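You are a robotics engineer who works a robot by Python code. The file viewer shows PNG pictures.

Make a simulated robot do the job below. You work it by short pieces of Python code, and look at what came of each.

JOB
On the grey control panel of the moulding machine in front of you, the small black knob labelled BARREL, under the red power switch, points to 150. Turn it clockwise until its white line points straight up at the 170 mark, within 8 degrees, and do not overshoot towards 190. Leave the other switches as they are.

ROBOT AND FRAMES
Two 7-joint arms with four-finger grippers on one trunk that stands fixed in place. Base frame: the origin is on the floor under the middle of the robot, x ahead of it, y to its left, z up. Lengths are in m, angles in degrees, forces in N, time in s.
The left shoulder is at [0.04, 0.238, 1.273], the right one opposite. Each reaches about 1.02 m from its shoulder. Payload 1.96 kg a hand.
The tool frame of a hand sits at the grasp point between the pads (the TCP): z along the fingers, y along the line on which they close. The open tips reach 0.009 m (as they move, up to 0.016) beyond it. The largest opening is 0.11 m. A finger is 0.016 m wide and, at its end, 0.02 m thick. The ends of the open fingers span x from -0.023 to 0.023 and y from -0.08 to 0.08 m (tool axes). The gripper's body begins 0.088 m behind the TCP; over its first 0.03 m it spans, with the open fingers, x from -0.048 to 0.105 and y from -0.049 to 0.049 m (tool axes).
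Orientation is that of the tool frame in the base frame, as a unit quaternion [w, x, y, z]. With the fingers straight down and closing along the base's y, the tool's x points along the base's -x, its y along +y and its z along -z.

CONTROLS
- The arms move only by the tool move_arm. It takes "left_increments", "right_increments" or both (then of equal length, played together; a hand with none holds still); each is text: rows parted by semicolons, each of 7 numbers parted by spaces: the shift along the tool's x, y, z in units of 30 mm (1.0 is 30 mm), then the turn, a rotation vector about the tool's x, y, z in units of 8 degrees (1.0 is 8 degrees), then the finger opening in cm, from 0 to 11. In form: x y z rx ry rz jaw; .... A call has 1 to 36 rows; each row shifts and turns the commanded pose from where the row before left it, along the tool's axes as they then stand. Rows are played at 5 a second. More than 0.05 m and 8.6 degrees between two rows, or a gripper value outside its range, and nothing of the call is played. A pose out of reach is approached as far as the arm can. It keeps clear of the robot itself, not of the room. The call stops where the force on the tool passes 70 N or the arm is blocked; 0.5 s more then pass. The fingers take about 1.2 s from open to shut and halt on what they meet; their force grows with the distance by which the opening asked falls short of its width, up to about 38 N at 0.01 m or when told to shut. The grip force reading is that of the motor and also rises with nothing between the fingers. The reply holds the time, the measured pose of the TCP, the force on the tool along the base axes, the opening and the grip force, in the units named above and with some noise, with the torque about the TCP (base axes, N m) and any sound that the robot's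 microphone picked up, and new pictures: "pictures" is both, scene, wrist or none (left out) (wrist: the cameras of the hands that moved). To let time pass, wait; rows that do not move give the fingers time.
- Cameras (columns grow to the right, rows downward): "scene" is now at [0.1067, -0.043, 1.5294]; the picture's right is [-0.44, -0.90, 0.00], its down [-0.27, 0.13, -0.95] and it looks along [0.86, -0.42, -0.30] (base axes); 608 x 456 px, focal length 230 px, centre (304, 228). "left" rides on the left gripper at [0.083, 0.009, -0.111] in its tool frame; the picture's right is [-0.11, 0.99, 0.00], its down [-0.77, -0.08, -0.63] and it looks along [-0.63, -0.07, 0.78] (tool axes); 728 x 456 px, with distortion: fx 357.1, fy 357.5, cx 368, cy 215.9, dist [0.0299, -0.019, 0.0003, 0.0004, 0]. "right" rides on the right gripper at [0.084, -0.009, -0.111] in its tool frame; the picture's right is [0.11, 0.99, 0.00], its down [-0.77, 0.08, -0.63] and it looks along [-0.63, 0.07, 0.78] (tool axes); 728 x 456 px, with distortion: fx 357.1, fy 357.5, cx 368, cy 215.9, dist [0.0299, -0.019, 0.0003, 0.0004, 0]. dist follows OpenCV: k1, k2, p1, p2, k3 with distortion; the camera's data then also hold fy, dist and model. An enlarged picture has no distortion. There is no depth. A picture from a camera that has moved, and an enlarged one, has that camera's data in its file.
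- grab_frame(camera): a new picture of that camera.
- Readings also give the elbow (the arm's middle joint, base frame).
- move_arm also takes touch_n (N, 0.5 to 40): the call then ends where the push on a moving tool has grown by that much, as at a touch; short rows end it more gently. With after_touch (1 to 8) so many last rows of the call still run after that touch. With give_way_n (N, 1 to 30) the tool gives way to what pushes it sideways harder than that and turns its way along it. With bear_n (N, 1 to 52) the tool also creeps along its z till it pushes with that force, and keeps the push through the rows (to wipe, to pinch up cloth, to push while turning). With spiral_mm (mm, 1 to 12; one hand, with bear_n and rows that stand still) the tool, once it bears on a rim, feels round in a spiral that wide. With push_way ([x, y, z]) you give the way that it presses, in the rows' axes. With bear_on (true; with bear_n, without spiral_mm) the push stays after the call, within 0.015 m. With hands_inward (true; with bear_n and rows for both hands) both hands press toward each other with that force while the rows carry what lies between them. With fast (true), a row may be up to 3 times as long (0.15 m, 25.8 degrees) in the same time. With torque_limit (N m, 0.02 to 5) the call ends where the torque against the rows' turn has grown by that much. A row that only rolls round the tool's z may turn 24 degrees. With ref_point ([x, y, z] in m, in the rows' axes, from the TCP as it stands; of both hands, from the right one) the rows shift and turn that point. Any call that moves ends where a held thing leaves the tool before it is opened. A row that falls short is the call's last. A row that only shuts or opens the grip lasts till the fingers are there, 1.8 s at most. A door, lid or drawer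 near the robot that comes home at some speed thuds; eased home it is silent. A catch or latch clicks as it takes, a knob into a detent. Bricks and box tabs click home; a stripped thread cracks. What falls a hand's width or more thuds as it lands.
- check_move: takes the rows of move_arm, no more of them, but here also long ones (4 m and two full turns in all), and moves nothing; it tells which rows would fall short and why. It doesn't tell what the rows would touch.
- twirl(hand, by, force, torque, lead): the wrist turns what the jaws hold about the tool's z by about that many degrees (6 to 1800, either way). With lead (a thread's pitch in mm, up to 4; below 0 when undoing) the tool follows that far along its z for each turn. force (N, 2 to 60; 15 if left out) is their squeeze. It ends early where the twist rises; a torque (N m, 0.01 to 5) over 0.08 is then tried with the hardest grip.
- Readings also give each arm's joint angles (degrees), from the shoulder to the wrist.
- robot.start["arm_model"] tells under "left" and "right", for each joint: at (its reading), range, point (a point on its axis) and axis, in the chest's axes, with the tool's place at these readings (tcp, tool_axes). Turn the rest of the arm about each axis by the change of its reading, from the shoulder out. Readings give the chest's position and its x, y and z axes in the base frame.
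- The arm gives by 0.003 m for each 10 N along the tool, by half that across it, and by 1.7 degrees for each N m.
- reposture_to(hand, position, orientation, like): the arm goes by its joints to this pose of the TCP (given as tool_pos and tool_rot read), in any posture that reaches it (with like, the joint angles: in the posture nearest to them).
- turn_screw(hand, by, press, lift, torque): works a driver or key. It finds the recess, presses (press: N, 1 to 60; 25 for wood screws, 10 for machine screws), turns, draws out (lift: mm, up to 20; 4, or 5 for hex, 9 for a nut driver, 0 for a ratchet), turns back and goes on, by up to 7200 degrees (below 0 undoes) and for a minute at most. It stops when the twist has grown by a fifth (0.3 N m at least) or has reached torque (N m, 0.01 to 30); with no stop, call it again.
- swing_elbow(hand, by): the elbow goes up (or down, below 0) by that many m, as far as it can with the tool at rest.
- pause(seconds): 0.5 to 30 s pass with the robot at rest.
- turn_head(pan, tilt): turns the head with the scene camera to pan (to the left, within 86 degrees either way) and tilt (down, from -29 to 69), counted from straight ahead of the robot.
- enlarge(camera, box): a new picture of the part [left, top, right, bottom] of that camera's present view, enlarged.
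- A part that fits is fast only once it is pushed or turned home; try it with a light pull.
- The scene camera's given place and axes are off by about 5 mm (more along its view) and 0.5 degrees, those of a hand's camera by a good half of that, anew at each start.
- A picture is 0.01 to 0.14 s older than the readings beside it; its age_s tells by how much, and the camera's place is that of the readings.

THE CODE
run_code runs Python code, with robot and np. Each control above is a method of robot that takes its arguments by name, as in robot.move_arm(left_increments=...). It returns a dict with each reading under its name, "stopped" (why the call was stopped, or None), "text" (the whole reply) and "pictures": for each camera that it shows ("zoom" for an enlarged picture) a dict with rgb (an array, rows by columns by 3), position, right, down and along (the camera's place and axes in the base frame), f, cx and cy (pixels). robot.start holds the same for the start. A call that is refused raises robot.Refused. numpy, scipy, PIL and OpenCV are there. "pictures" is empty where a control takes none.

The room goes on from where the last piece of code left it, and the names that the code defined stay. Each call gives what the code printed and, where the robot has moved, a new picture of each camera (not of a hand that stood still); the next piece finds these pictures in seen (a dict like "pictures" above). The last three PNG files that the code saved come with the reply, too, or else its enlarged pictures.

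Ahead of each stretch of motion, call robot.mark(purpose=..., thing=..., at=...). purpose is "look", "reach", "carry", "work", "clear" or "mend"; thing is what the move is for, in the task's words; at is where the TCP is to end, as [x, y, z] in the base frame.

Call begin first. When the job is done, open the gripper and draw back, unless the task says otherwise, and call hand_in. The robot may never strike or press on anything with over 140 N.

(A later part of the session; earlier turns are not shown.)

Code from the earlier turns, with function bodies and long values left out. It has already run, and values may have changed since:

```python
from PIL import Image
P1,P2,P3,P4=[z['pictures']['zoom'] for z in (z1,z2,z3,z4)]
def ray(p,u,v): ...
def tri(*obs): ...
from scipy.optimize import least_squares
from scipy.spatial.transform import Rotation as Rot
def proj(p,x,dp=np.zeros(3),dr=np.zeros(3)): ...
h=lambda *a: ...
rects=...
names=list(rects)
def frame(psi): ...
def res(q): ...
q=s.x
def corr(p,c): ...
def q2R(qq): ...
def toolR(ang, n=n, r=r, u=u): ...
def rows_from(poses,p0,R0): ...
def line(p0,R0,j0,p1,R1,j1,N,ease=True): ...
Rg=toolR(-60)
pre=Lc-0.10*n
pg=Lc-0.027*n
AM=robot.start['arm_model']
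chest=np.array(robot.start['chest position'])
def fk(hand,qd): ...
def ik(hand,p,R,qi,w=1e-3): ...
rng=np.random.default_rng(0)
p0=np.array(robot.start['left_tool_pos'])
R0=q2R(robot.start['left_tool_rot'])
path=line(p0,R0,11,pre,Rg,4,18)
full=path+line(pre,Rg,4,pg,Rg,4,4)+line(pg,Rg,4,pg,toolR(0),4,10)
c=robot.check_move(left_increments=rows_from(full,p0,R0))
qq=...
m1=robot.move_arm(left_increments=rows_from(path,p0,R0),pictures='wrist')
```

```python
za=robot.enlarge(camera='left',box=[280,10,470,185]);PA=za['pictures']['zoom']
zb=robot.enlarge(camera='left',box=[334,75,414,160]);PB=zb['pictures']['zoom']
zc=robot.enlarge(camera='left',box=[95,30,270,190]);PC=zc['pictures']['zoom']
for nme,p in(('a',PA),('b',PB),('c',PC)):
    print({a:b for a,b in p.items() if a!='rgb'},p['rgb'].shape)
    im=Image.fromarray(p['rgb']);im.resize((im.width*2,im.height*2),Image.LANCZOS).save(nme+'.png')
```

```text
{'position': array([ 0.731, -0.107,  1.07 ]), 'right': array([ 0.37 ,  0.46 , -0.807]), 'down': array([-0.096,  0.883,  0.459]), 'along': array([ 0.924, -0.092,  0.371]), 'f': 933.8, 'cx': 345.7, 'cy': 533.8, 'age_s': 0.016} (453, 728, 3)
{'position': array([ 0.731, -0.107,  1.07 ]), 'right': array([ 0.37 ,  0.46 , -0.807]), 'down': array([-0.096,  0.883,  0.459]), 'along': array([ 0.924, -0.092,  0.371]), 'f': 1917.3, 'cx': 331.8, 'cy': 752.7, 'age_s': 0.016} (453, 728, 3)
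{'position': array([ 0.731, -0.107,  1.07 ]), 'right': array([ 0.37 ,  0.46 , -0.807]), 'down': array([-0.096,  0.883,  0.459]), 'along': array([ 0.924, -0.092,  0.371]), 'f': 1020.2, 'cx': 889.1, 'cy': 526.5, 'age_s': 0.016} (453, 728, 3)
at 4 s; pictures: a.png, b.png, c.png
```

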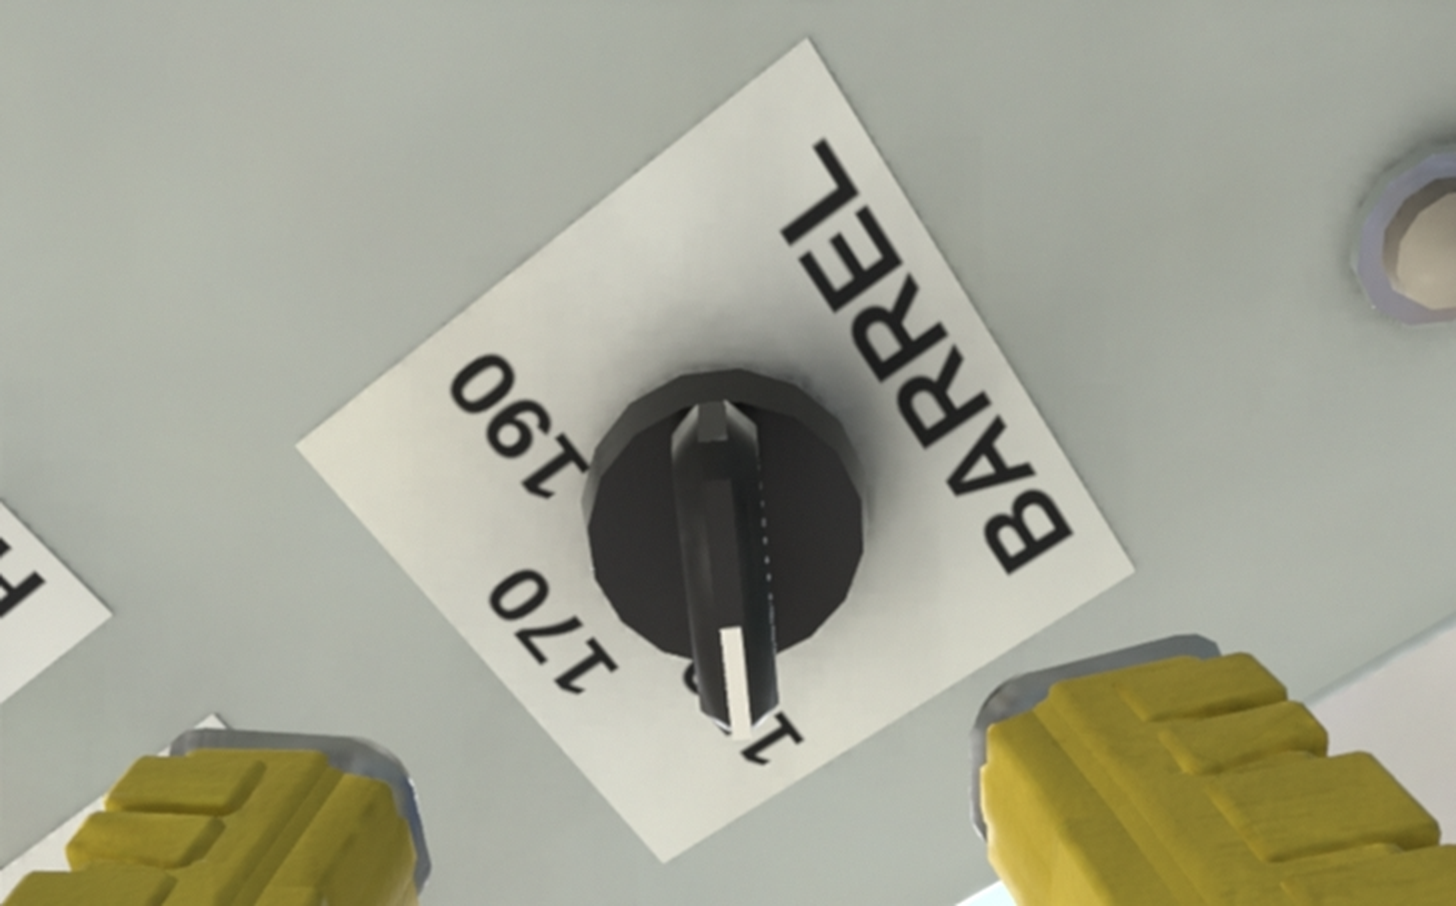

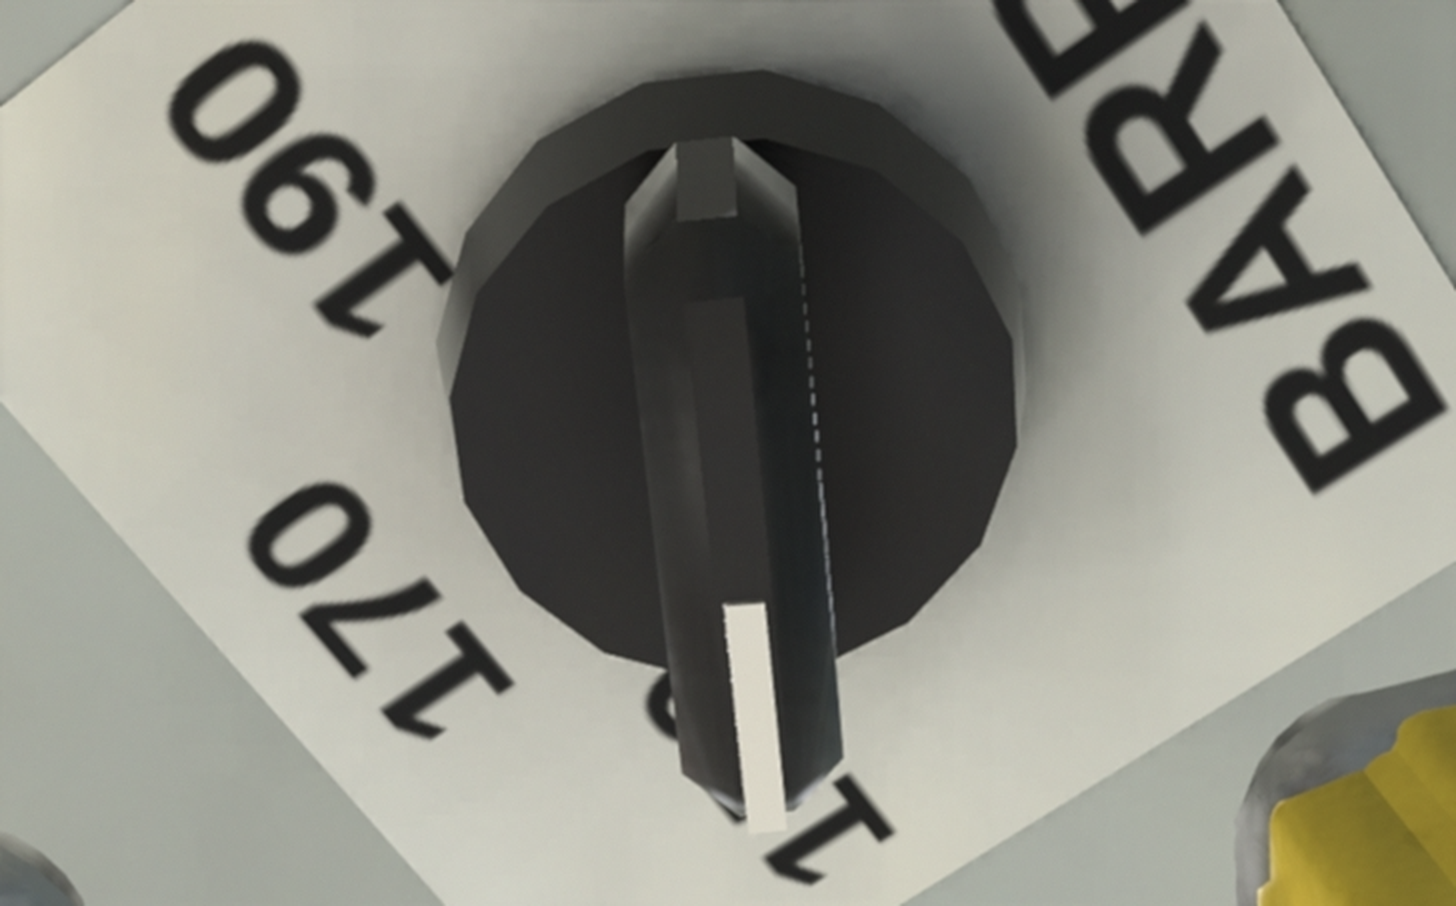

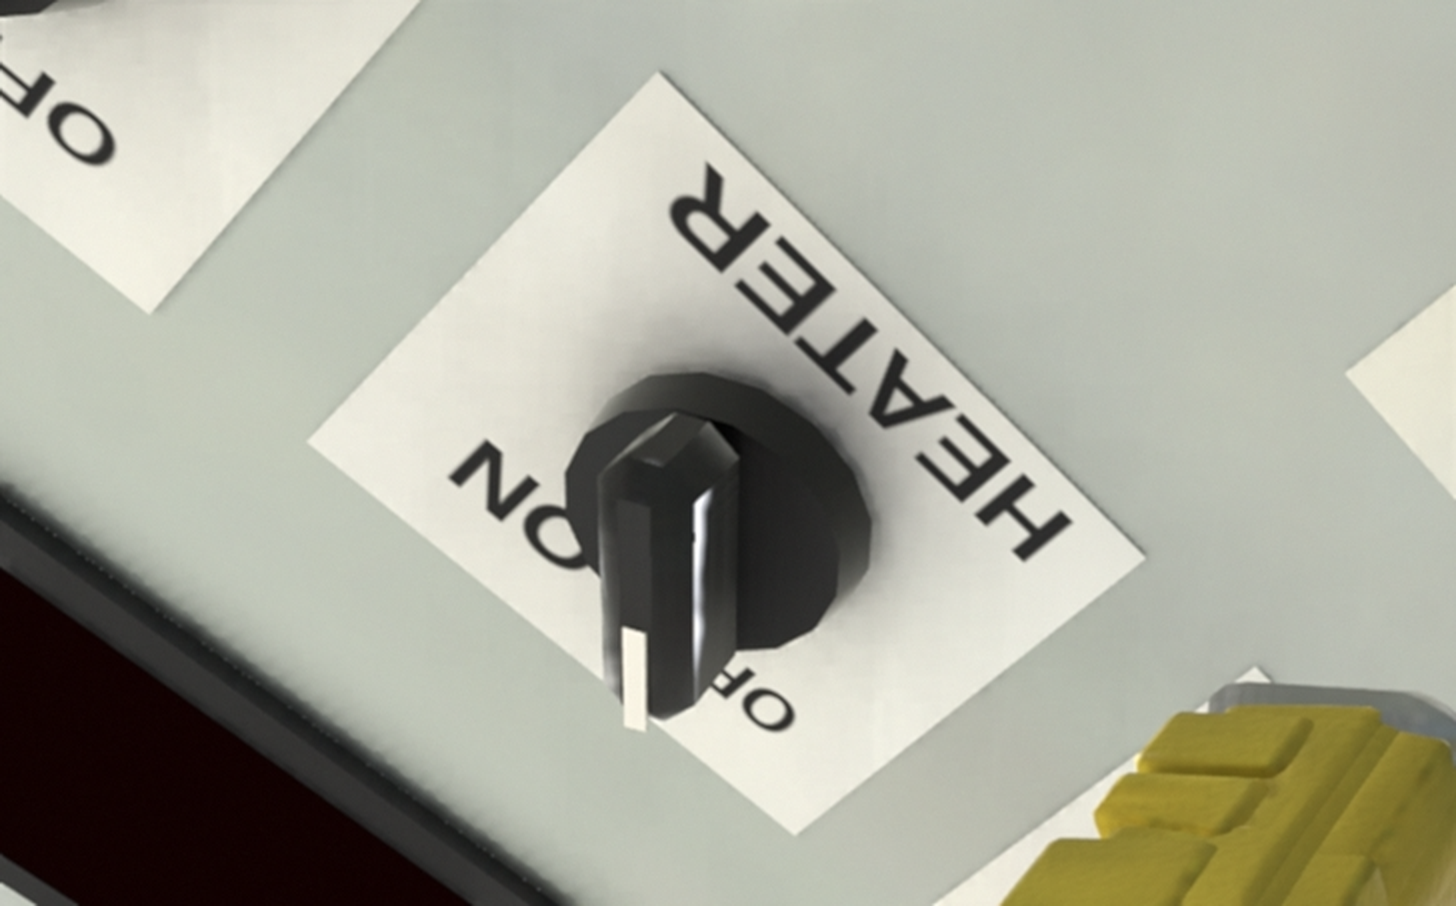

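```python
np.set_printoptions(precision=4,suppress=True,linewidth=160)
rects['BARREL'].append(('l',PA,h((665,863),(295,445),(808,37),(1135,571))))
rects['HEATER'].append(('l',PC,h((795,835),(306,440),(659,71),(1146,558))))
rects['PUMP'].append(('l',PC,h((150,314),None,None,None)))
rects['POWER'].append(('l',PC,h(None,None,(1256,667),None)))
def corr2(p,c):
    B=np.array([p['right'],p['down'],p['along']]).T
    return corr(p,(B@c[0],B@c[1]))
def res2(q):
    n,r,u=frame(q[0]);D=q[1];out=[]
    cam={c:(q[2+6*i:5+6*i],q[5+6*i:8+6*i]) for i,c in enumerate('slr')}
    for j,k in enumerate(names):
        a0,a1,b0,b1=q[20+4*j:24+4*j]
        C=[(a0,b1),(a1,b1),(a1,b0),(a0,b0)]
        for c,p,uv in rects[k]:
            pc=corr2(p,cam[c])
            for (a,b),w in zip(C,uv):
                if w is not None: out+=list((proj(pc,D*n+a*r+b*u)-w)/0.7)
    for c,sp,sr in (('s',.005,.5),('l',.003,.3),('r',.003,.3)):
        out+=list(cam[c][0]/sp)+list(cam[c][1]/np.radians(sr))
    return np.array(out)
s=least_squares(res2,q,x_scale=0.01);q=s.x
cov=np.linalg.inv(s.jac.T@s.jac)
print(np.degrees(q[0]),np.degrees(cov[0,0]**.5),q[1],cov[1,1]**.5,s.cost,len(s.fun))
cam={c:(q[2+6*i:5+6*i],q[5+6*i:8+6*i]) for i,c in enumerate('slr')}
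for c in cam:print(c,cam[c][0],np.degrees(cam[c][1]))
n,r,u=frame(q[0]);F=np.array([n,r,u])
Lc=q[1]*n+(q[20]+q[21])/2*r+(q[22]+q[23])/2*u;print('Lc',Lc,q[21]-q[20],q[23]-q[22])
C2,C3,CB=corr2(P2,cam['s']),corr2(P3,cam['l']),corr2(PB,cam['l'])
for k,o in {'in':[(C2,268,254),(C3,347,293),(CB,744/2,604/2)],'out':[(C2,236,233),(C3,371,314),(CB,768/2,832/2)]}.items():
    x,e=tri(*o);print(k,x,F@(x-Lc),e)
def onpl(p,uu,vv,hh):
    o,d=ray(p,uu,vv);t=((Lc-hh*n-o)@n)/(d@n);return F@(o+t*d-Lc)
for hh in(.024,.025,.026,.027):
    a=onpl(CB,717/2,299/2,hh);b=onpl(CB,768/2,832/2,hh);print(hh,a,b,np.degrees(np.arctan2(*(b-a)[1:])))
def circ(P):
    P=np.array(P)[:,1:];s=np.linalg.lstsq(np.c_[2*P,np.ones(len(P))],(P**2).sum(1),rcond=None)[0];return s[:2],(s[2]+s[:2]@s[:2])**.5
print('foot',circ([onpl(CB,a/2,b/2,0) for a,b in[(437,342),(465,234),(538,141),(644,84),(764,69),(880,104),(969,178)]]))
for hh in(.005,.006,.007,.008,.009,.01):print('top',hh,circ([onpl(CB,a/2,b/2,hh) for a,b in[(450,400),(465,502),(521,592),(609,653),(907,623),(980,546),(1017,446),(1012,340),(963,241),(876,171),(548,207),(477,294)]]))
print('bar',onpl(CB,625/2,210/2,.012),onpl(CB,797/2,187/2,.012),onpl(CB,682/2,772/2,.022),onpl(CB,843/2,757/2,.022))
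print('tcp',F@(np.array(m1['left_tool_pos'])-Lc))
zs=robot.enlarge(camera='scene',box=[205,250,265,305])
```

```text
-39.071650148031495 0.1652363266931038 0.8468755840777845 0.0021565003263623555 23.24424691265135 156
s [-0.0073 -0.     -0.007 ] [-0.2932  0.0173  0.4013]
l [-0.004  -0.0023 -0.0015] [-0.1922  0.0514 -0.0236]
r [0.002  0.001  0.0028] [-0.0574  0.2397  0.0906]
Lc [ 0.9395 -0.1864  1.1205] 0.07105496402247802 0.07091298984399708
in [ 0.9208 -0.1685  1.1219] [-0.0258 -0.0021  0.0014] [np.float64(0.2), np.float64(0.3), np.float64(0.0)]
out [ 0.9275 -0.1596  1.1285] [-0.0262 -0.0133  0.008 ] [np.float64(0.4), np.float64(0.1), np.float64(0.5)]
0.024 [-0.024   0.0115 -0.0066] [-0.024  -0.0149  0.0088] -59.697891953944996
0.025 [-0.025   0.0118 -0.0069] [-0.025  -0.0144  0.0085] -59.697891953945046
0.026 [-0.026   0.0122 -0.0071] [-0.026  -0.0139  0.0081] -59.69789195394484
0.027 [-0.027   0.0125 -0.0073] [-0.027  -0.0134  0.0078] -59.697891953944946
foot (array([-0.0004,  0.0003]), np.float64(0.017051051003379603))
top 0.005 (array([-0.0013,  0.0009]), np.float64(0.016150275651768225))
top 0.006 (array([-0.0009,  0.0007]), np.float64(0.01607224326454458))
top 0.007 (array([-0.0005,  0.0004]), np.float64(0.015994210877320936))
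top 0.008 (array([-0.0002,  0.0002]), np.float64(0.015916178490097313))
top 0.009 (array([ 0.0002, -0.    ]), np.float64(0.015838146102873693))
top 0.01 (array([ 0.0006, -0.0003]), np.float64(0.01576011371565006))
bar [-0.012   0.0143 -0.0029] [-0.012   0.0099 -0.0109] [-0.022  -0.0099  0.011 ] [-0.022  -0.0144  0.0033]
tcp [-0.1021  0.0029 -0.0007]
at 4 s; pictures: 018_zoom.png
```

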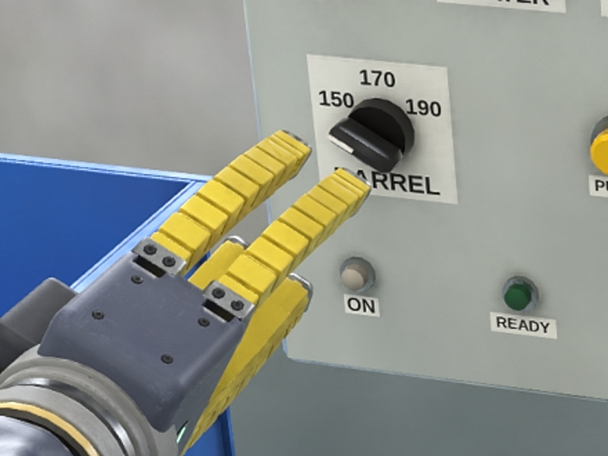

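```python
pm=np.array(m1['left_tool_pos']);Rm=q2R(m1['left_tool_rot'])
print('rot err',np.degrees((Rg.inv()*Rm).as_rotvec()),'pos err',Rg.inv().apply(pm-pre))
for nm,p in(('raw',PA),('fit',corr2(PA,cam['l']))):
    for uv in[(430,870),(985,838),(408,775),(975,725)]:
        o,d=ray(p,uv[0]/2,uv[1]/2);o=Rm.inv().apply(o-pm);d=Rm.inv().apply(d)
        print(nm,uv,[o+d*(zz-o[2])/d[2] for zz in(.008,.014)])
CS=corr2(zs['pictures']['zoom'],cam['s'])
for x in(-.015,.015):
    for y in(-.025,.025):print(x,y,proj(CS,pm+Rm.apply([x,y,.014])))
zd=robot.enlarge(camera='left',box=[250,120,490,260]);PD=zd['pictures']['zoom']
im=Image.fromarray(PD['rgb']);im.resize((im.width*2,im.height*2),Image.LANCZOS).save('d.png')
```

```text
rot err [0.0311 0.3308 0.057 ] pos err [ 0.0005 -0.0004 -0.0032]
raw (430, 870) [array([ 0.0081, -0.0183,  0.008 ]), array([ 0.0044, -0.0197,  0.014 ])]
raw (985, 838) [array([0.0066, 0.0232, 0.008 ]), array([0.0027, 0.0239, 0.014 ])]
raw (408, 775) [array([ 0.0163, -0.0183,  0.008 ]), array([ 0.013 , -0.0197,  0.014 ])]
raw (975, 725) [array([0.0161, 0.0226, 0.008 ]), array([0.0127, 0.0232, 0.014 ])]
fit (430, 870) [array([ 0.0109, -0.0218,  0.008 ]), array([ 0.0071, -0.0233,  0.014 ])]
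fit (985, 838) [array([0.0094, 0.0196, 0.008 ]), array([0.0055, 0.0203, 0.014 ])]
fit (408, 775) [array([ 0.0191, -0.0218,  0.008 ]), array([ 0.0157, -0.0233,  0.014 ])]
fit (975, 725) [array([0.0189, 0.019 , 0.008 ]), array([0.0155, 0.0197, 0.014 ])]
-0.015 -0.025 [287.594  162.0908]
-0.015 0.025 [244.7076 246.2747]
0.015 -0.025 [346.9613 199.7558]
0.015 0.025 [302.7376 283.202 ]
at 4 s; pictures: d.png
```

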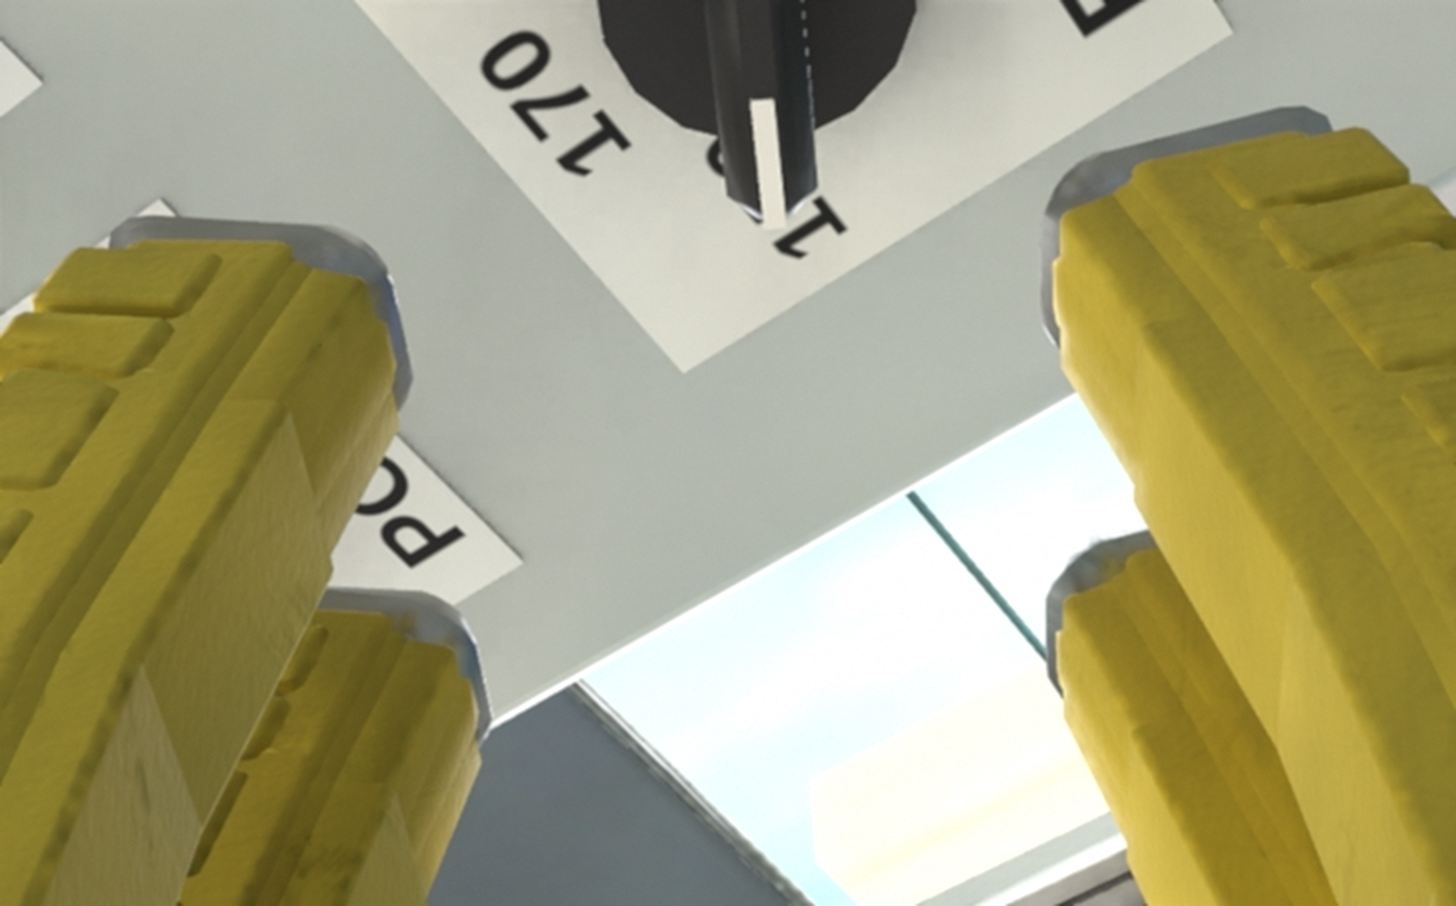

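```python
g=robot.grab_frame(camera='left');print(g['text'],g.get('left_tool_pos'));print(m1['pictures']['left']['position'],PA['position'],PD['position'])
tips=[((.015,-1),(400,328)),((.015,1),(1045,270)),((-.015,-1),(482,680)),((-.015,1),(1049,640))]
pm2=pm+PD['position']-m1['pictures']['left']['position']
def res3(w):
    out=list(res2(w[:-2]));pc=corr2(PD,(w[8:11],w[11:14]))
    for (x,sy),uv in tips:out+=list((proj(pc,pm2+Rm.apply([x,sy*w[-2],w[-1]]))-np.array(uv)/2)/np.array([2.,5.]))
    return np.array(out+[(w[-2]-.0207)/.001,(w[-1]-.011)/.003])
s=least_squares(res3,np.r_[q,.0207,.011],x_scale=0.01);w=s.x;q=w[:-2]
print(np.degrees(q[0]),q[1],w[-2:],s.cost,s.fun[-10:])
cam={c:(q[2+6*i:5+6*i],q[5+6*i:8+6*i]) for i,c in enumerate('slr')}
for c in cam:print(c,cam[c][0],np.degrees(cam[c][1]))
n,r,u=frame(q[0]);F=np.array([n,r,u])
Lc=q[1]*n+(q[20]+q[21])/2*r+(q[22]+q[23])/2*u;print('Lc',Lc,q[21]-q[20],q[23]-q[22])
Rg2=toolR(-60,n,r,u);pg=Lc-0.026*n
app=line(pre,Rg,4,pg,Rg2,3,8)
print(robot.check_move(left_increments=rows_from(app+line(pg,Rg2,3,pg,toolR(5,n,r,u),3,10),pre,Rg))['text'])
```

```text
taken None
[ 0.7306 -0.1069  1.0704] [ 0.7306 -0.1069  1.0704] [ 0.7306 -0.1069  1.0704]
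-39.04414760986 0.8482143743599675 [0.0203 0.0082] 24.43523649221522 [-0.0655 -0.164  -0.0311 -0.2652  0.1152  0.2563  0.1766 -0.2667 -0.4371 -0.9321]
s [-0.0069  0.0001 -0.0073] [-0.2924 -0.0249  0.3984]
l [-0.0023 -0.0027 -0.0008] [-0.22   -0.0153 -0.0143]
r [0.0019 0.0009 0.0031] [-0.0535  0.2463  0.0804]
Lc [ 0.941  -0.1863  1.1196] 0.07119747050176334 0.07106253390540429
every row is in reach
at 4 s; pictures: scene
```

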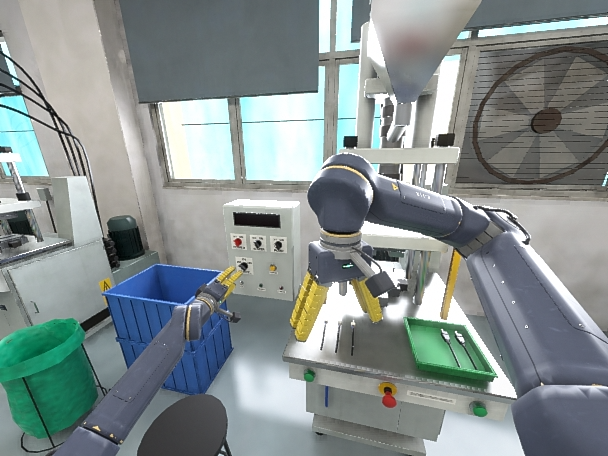

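```python
pg=Lc-0.0235*n
app=line(pre,Rg,4,pg,Rg2,2.4,8)
robot.mark(purpose='reach',thing='BARREL knob',at=pg.tolist())
m2=robot.move_arm(left_increments=rows_from(app,pre,Rg),touch_n=6,pictures='wrist');print(m2['text'])
def rep(m):
    p=np.array(m['left_tool_pos']);R=q2R(m['left_tool_rot']);x=-R.as_matrix()[:,0]
    print('tcp(n,r,u)',F@(p-Lc),'roll',np.degrees(np.arctan2(x@r,x@u)),'force',F@np.array(m['left_contact_force']),'torque',F@np.array(m['left_wrist_torque']),'w',m['left_gripper_width'],m['left_grip_force'],m['stopped'])
rep(m2)
zl=robot.enlarge(camera='left',box=[270,110,470,270]);zs=robot.enlarge(camera='scene',box=[219,246,269,290])
```

```text
time: 7.5
left_tool_pos: [0.9212, -0.1701, 1.1197]
left_tool_rot: [0.459, -0.129, 0.695, -0.538]
left_contact_force: [-0.2, 0.9, -0.2]
left_wrist_torque: [0.0, 0.01, -0.03]
left_gripper_width: 0.025
left_grip_force: 4.4
left_joint angles: [71.7, -5.5, -68.6, 36.2, -128.6, -2.2, -109.4]
left_elbow: [0.46, 0.164, 1.1482]
right_tool_pos: [0.3807, -0.2335, 1.2558]
right_tool_rot: [0.0, 0.07, 0.998, 0.0]
right_contact_force: [-0.3, -0.4, -0.3]
right_wrist_torque: [0.01, 0.0, 0.0]
right_gripper_width: 0.1099
right_grip_force: 0.0
right_joint angles: [106.8, 49.9, -71.0, 130.3, -110.3, 134.7, -135.5]
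right_elbow: [0.3326, -0.5543, 1.372]
left joints allow a turn about the tool's z of: [90.0, -300.0]
chest position: [0.0001, -0.0004, 1.2728]
chest axes: [[1.0, 0.0, 0.0], [0.0, 1.0, 0.0001], [0.0, -0.0001, 1.0]]
head pan, tilt: [-26.4, 17.3]
tcp(n,r,u) [-0.0256 -0.0001  0.0001] roll -60.04560874129383 force [-0.7223 -0.573  -0.2   ] torque [-0.0063 -0.0078 -0.03  ] w 0.025 4.4 None
at 8 s; pictures: scene, left, 024_zoom.png, 025_zoom.png
```

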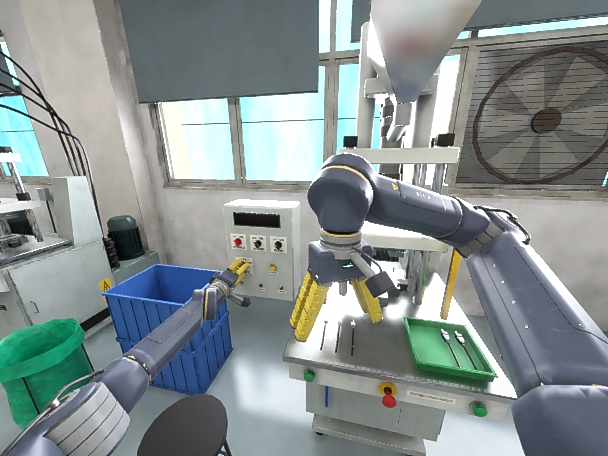

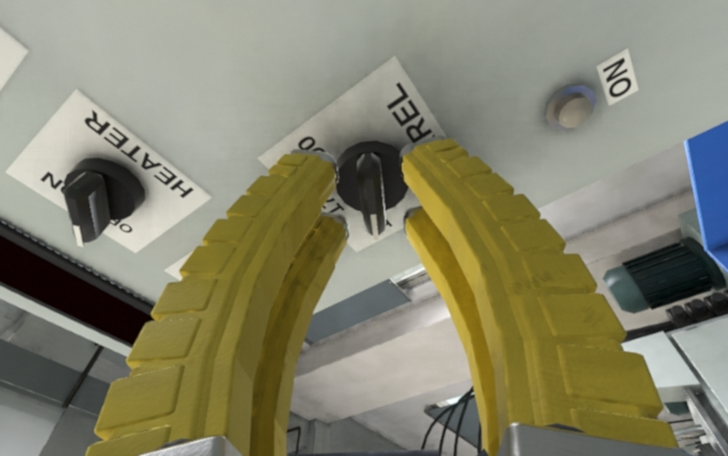

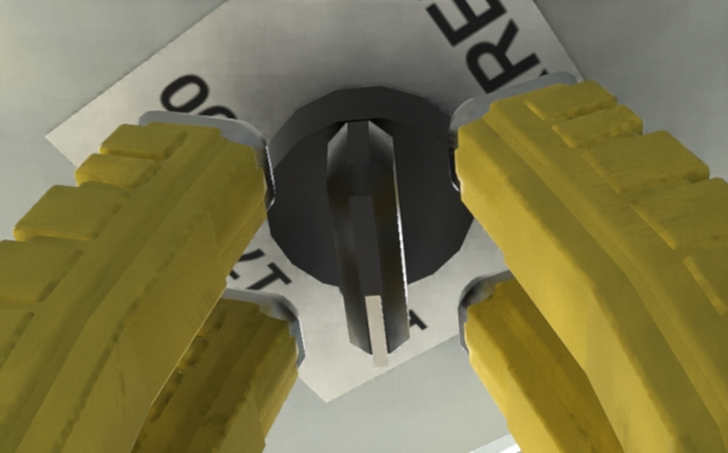

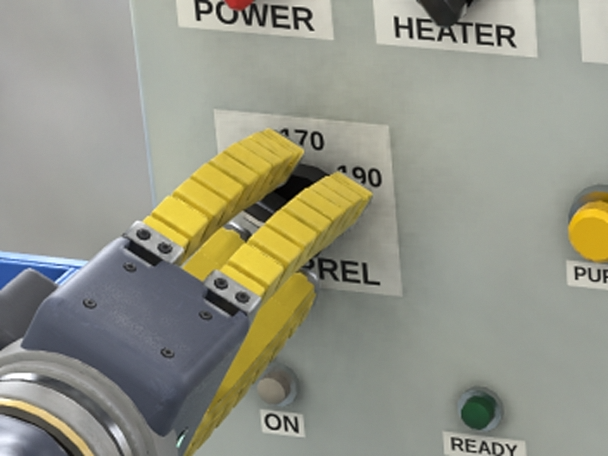

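```python
PL=zl['pictures']['zoom'];CL=corr2(PL,cam['l'])
pm=np.array(m2['left_tool_pos']);Rm2=q2R(m2['left_tool_rot'])
hw=(q[21]-q[20])/2
print('label TL,TR',proj(CL,Lc-hw*r+hw*u),proj(CL,Lc+hw*r+hw*u),'seen (327,402),(45,137)')
for nm,uv,x in[('nearL in',(271,177),.015),('nearR in',(452,162),.015),('farL in',(301,345),-.015),('farR in',(460,328),-.015),('nearL out',(148,112),.023),('nearR out',(568,72),.023),('nearL mid',(235,120),.023),('nearR mid',(475,99),.023)]:
    o,d=ray(CL,*uv);o=Rm2.inv().apply(o-pm);d=Rm2.inv().apply(d);print(nm,o+d*(x-o[0])/d[0])
```

```text
label TL,TR [326.3075 406.3159] [ 44.2071 139.3592] seen (327,402),(45,137)
nearL in [ 0.015  -0.0119  0.006 ]
nearR in [0.015  0.0123 0.0056]
farL in [-0.015  -0.0121  0.0056]
farR in [-0.015   0.0122  0.0066]
nearL out [ 0.023  -0.0278  0.0124]
nearR out [0.023  0.0284 0.0122]
nearL mid [ 0.023  -0.0155  0.0078]
nearR mid [0.023  0.0158 0.0073]
at 8 s; pictures: none, as the robot has not moved
```

```python
pg2=pg+0.006*n
robot.mark(purpose='reach',thing='BARREL knob',at=(pm+0.006*n).tolist())
m3=robot.move_arm(left_increments='0 0 0.1 0 0 0 2.0; 0 0 0.1 0 0 0 1.6; 0 0 0 0 0 0 0',pictures='wrist');print(m3['text']);rep(m3)
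zl=robot.enlarge(camera='left',box=[270,110,470,270])
```

```text
time: 8.8
left_tool_pos: [0.9257, -0.1743, 1.1196]
left_tool_rot: [0.459, -0.129, 0.695, -0.538]
left_contact_force: [-3.9, 2.8, 0.1]
left_wrist_torque: [0.01, 0.0, 0.04]
left_gripper_width: 0.0065
left_grip_force: 38.8
left_joint angles: [73.8, -6.7, -74.5, 32.5, -126.0, -5.5, -104.4]
left_elbow: [0.4632, 0.1579, 1.1596]
right_tool_pos: [0.3805, -0.2333, 1.2559]
right_tool_rot: [0.0, 0.069, 0.998, 0.0]
right_contact_force: [-0.5, 0.1, 0.5]
right_wrist_torque: [0.02, -0.04, 0.02]
right_gripper_width: 0.1099
right_grip_force: 0.0
right_joint angles: [106.8, 49.9, -71.0, 130.3, -110.2, 134.7, -135.5]
right_elbow: [0.3326, -0.5543, 1.372]
left joints allow a turn about the tool's z of: [100.0, -290.0]
chest position: [-0.0001, -0.0002, 1.2728]
chest axes: [[1.0, 0.0001, 0.0002], [-0.0001, 1.0, -0.0001], [-0.0002, 0.0001, 1.0]]
head pan, tilt: [-26.4, 17.3]
tcp(n,r,u) [-0.0195  0.0004  0.    ] roll -60.04560874129383 force [-4.7928  0.282   0.1   ] torque [ 0.0078 -0.0063  0.04  ] w 0.0065 38.8 None
at 9 s; pictures: scene, left, 028_zoom.png
```

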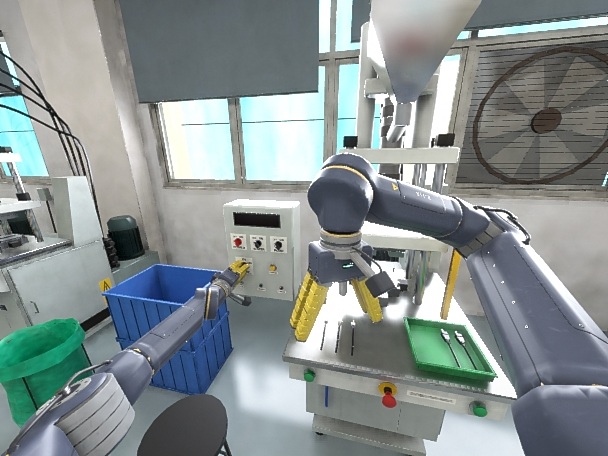

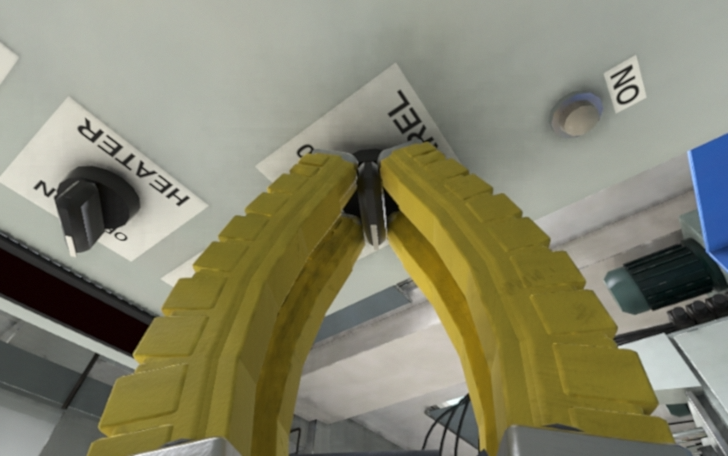

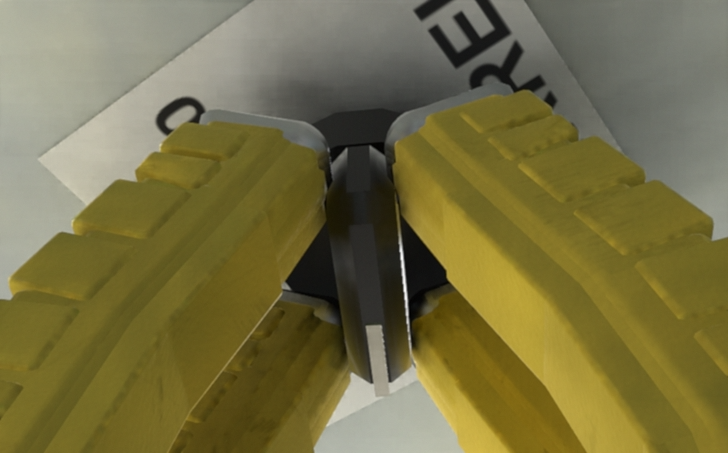

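```python
Rend=toolR(0,n,r,u)
rows=rows_from(line(pg2,Rg2,0,pg2,Rend,0,12),pg2,Rg2);print(rows)
robot.mark(purpose='work',thing='BARREL knob',at=m3['left_tool_pos'] if isinstance(m3['left_tool_pos'],list) else list(m3['left_tool_pos']))
m4=robot.move_arm(left_increments=rows,torque_limit=1.0,pictures='wrist');print(m4['text']);rep(m4)
zl=robot.enlarge(camera='left',box=[270,110,470,270]);zs=robot.enlarge(camera='scene',box=[224,246,264,286])
```

```text
0.0000 0.0000 0.0000 0.0000 0.0000 0.3863 0.00; 0.0000 0.0000 0.0000 -0.0000 0.0000 0.5165 0.00; 0.0000 0.0000 0.0000 -0.0000 -0.0000 0.6207 0.00; 0.0000 0.0000 0.0000 -0.0000 -0.0000 0.6988 0.00; 0.0000 0.0000 0.0000 -0.0000 -0.0000 0.7509 0.00; 0.0000 0.0000 0.0000 0.0000 0.0000 0.7769 0.00; 0.0000 0.0000 0.0000 -0.0000 0.0000 0.7769 0.00; 0.0000 0.0000 0.0000 0.0000 0.0000 0.7509 0.00; 0.0000 0.0000 0.0000 -0.0000 0.0000 0.6988 0.00; 0.0000 0.0000 0.0000 -0.0000 -0.0000 0.6207 0.00; 0.0000 0.0000 0.0000 0.0000 -0.0000 0.5165 0.00; 0.0000 0.0000 0.0000 -0.0000 0.0000 0.3863 0.00
time: 11.5
left_tool_pos: [0.926, -0.1738, 1.1193]
left_tool_rot: [0.666, 0.234, 0.667, -0.238]
left_contact_force: [-4.2, 3.0, 0.3]
left_wrist_torque: [0.06, 0.06, -0.01]
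left_gripper_width: 0.0059
left_grip_force: 38.3
left_joint angles: [72.3, -7.2, -68.5, 32.4, -153.1, -4.0, -143.9]
left_elbow: [0.4566, 0.1506, 1.1516]
right_tool_pos: [0.3805, -0.2334, 1.2559]
right_tool_rot: [0.0, 0.07, 0.998, 0.0]
right_contact_force: [-0.5, 0.3, -0.3]
right_wrist_torque: [0.0, 0.05, 0.02]
right_gripper_width: 0.1099
right_grip_force: 0.2
right_joint angles: [106.8, 49.9, -71.0, 130.3, -110.2, 134.7, -135.5]
right_elbow: [0.3326, -0.5543, 1.372]
left joints allow a turn about the tool's z of: [40.0, -350.0]
chest position: [-0.0001, -0.0002, 1.2728]
chest axes: [[1.0, 0.0001, 0.0002], [-0.0001, 1.0, -0.0001], [-0.0002, 0.0001, 1.0]]
head pan, tilt: [-26.4, 17.3]
heard: click
tcp(n,r,u) [-0.0195 -0.0002 -0.0003] roll -0.3325718592395834 force [-5.1517  0.3157  0.3   ] torque [ 0.0088 -0.0844 -0.01  ] w 0.0059 38.3 None
at 12 s; pictures: scene, left, 031_zoom.png, 032_zoom.png
```

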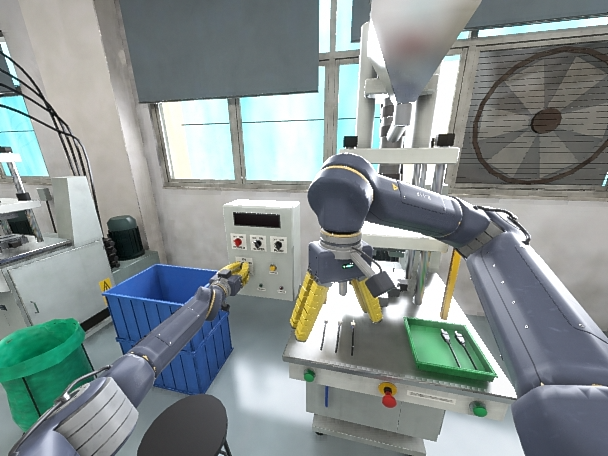

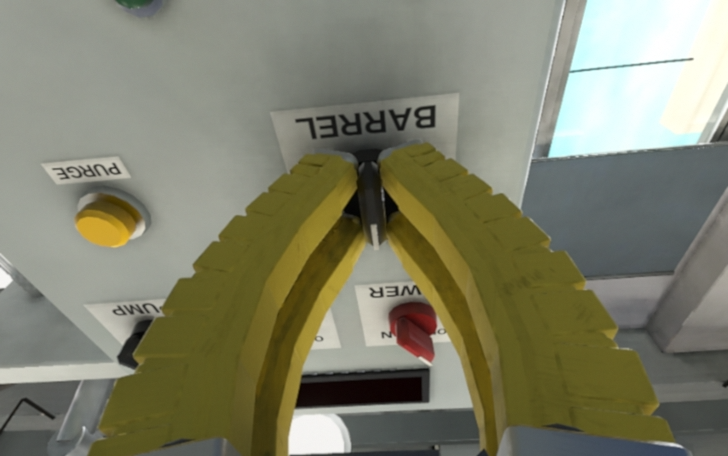

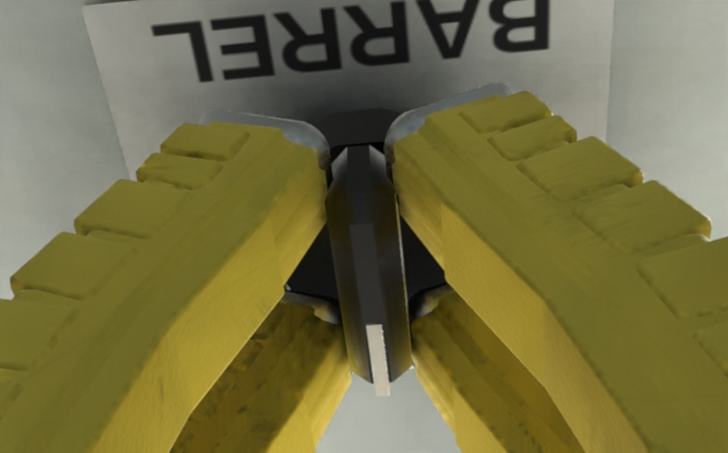

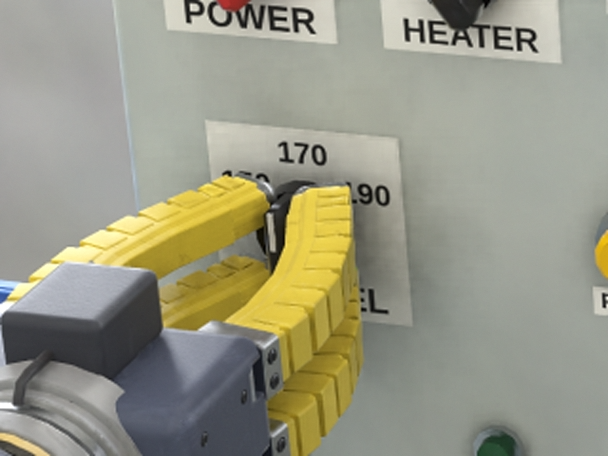

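```python
back=pg2-0.15*n
rows='0 0 0 0 0 0 2.5; '+rows_from(line(pg2,Rend,2.5,back,Rend,8,8),pg2,Rend)
c=robot.check_move(left_increments=rows);print(c['text'])
if 'every row' in c['text']:
    robot.mark(purpose='clear',thing='BARREL knob',at=back.tolist())
    m5=robot.move_arm(left_increments=rows,pictures='wrist');print(m5['text']);rep(m5)
    uv=proj(m5['pictures']['left'],Lc-.015*n);print(uv)
    zl=robot.enlarge(camera='left',box=[int(uv[0]-70),max(0,int(uv[1]-60)),int(uv[0]+70),int(uv[1]+55)])
    zs=robot.enlarge(camera='scene',box=[215,226,310,302])
```

```text
every row is in reach
time: 14.7
left_tool_pos: [0.8096, -0.0779, 1.1194]
left_tool_rot: [0.665, 0.236, 0.669, -0.234]
left_contact_force: [-1.0, -0.4, -0.8]
left_wrist_torque: [-0.01, 0.03, -0.03]
left_gripper_width: 0.08
left_grip_force: 1.9
left_joint angles: [49.9, 9.1, -44.2, 83.2, -164.1, 28.8, -170.7]
left_elbow: [0.3916, 0.2873, 1.0108]
right_tool_pos: [0.3807, -0.2336, 1.2558]
right_tool_rot: [0.0, 0.07, 0.998, 0.0]
right_contact_force: [-0.1, -0.5, -0.3]
right_wrist_torque: [-0.02, -0.04, 0.01]
right_gripper_width: 0.1099
right_grip_force: 0.0
right_joint angles: [106.8, 49.9, -71.0, 130.3, -110.2, 134.6, -135.5]
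right_elbow: [0.3326, -0.5543, 1.372]
left joints allow a turn about the tool's z of: [0.0, -100.0]
chest position: [0.0002, -0.0004, 1.2728]
chest axes: [[1.0, 0.0, 0.0], [0.0, 1.0, 0.0001], [0.0, -0.0001, 1.0]]
head pan, tilt: [-26.4, 17.3]
tcp(n,r,u) [-0.1704 -0.0014 -0.0002] roll 0.04371455915893813 force [-0.5247  0.9406 -0.8   ] torque [-0.0267 -0.017  -0.03  ] w 0.08 1.9 None
[366.6617  77.8666]
at 15 s; pictures: scene, left, 036_zoom.png, 037_zoom.png
```

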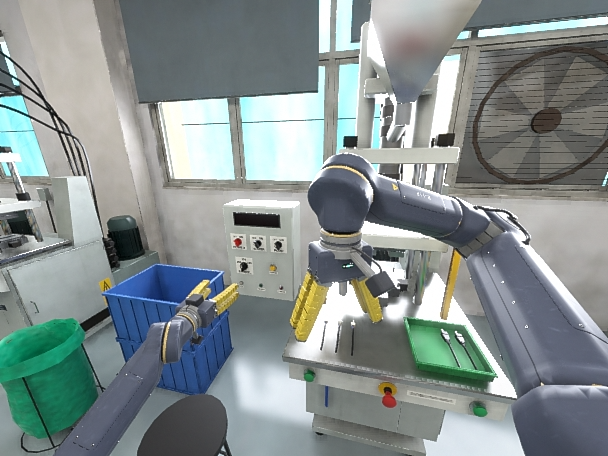

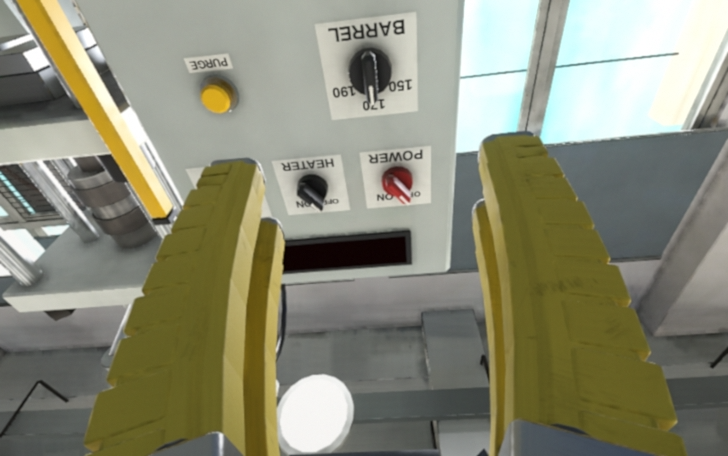

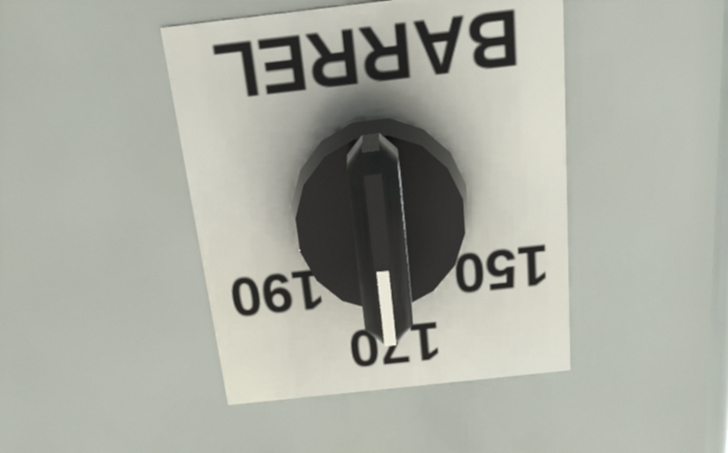

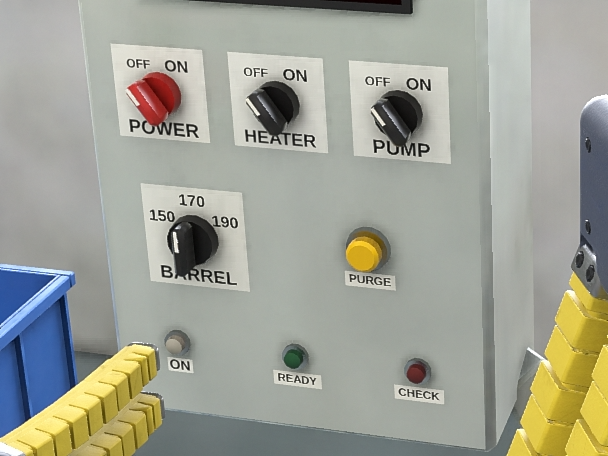

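```python
CL=corr2(zl['pictures']['zoom'],cam['l'])
for a,b,hh in[((382.5,271),(389.5,345),.026),((373,175),(389.5,345),.026),((161,28),(228,404),0)]:
    d=onpl(CL,*b,hh)-onpl(CL,*a,hh);print(np.degrees(np.arctan2(d[1],d[2])))
```

```text
0.41869029427265014
0.2826665058010862
0.1045114585846486
at 15 s; pictures: none, as the robot has not moved
```

Request:
hand_in()

```text
Handed in.
```

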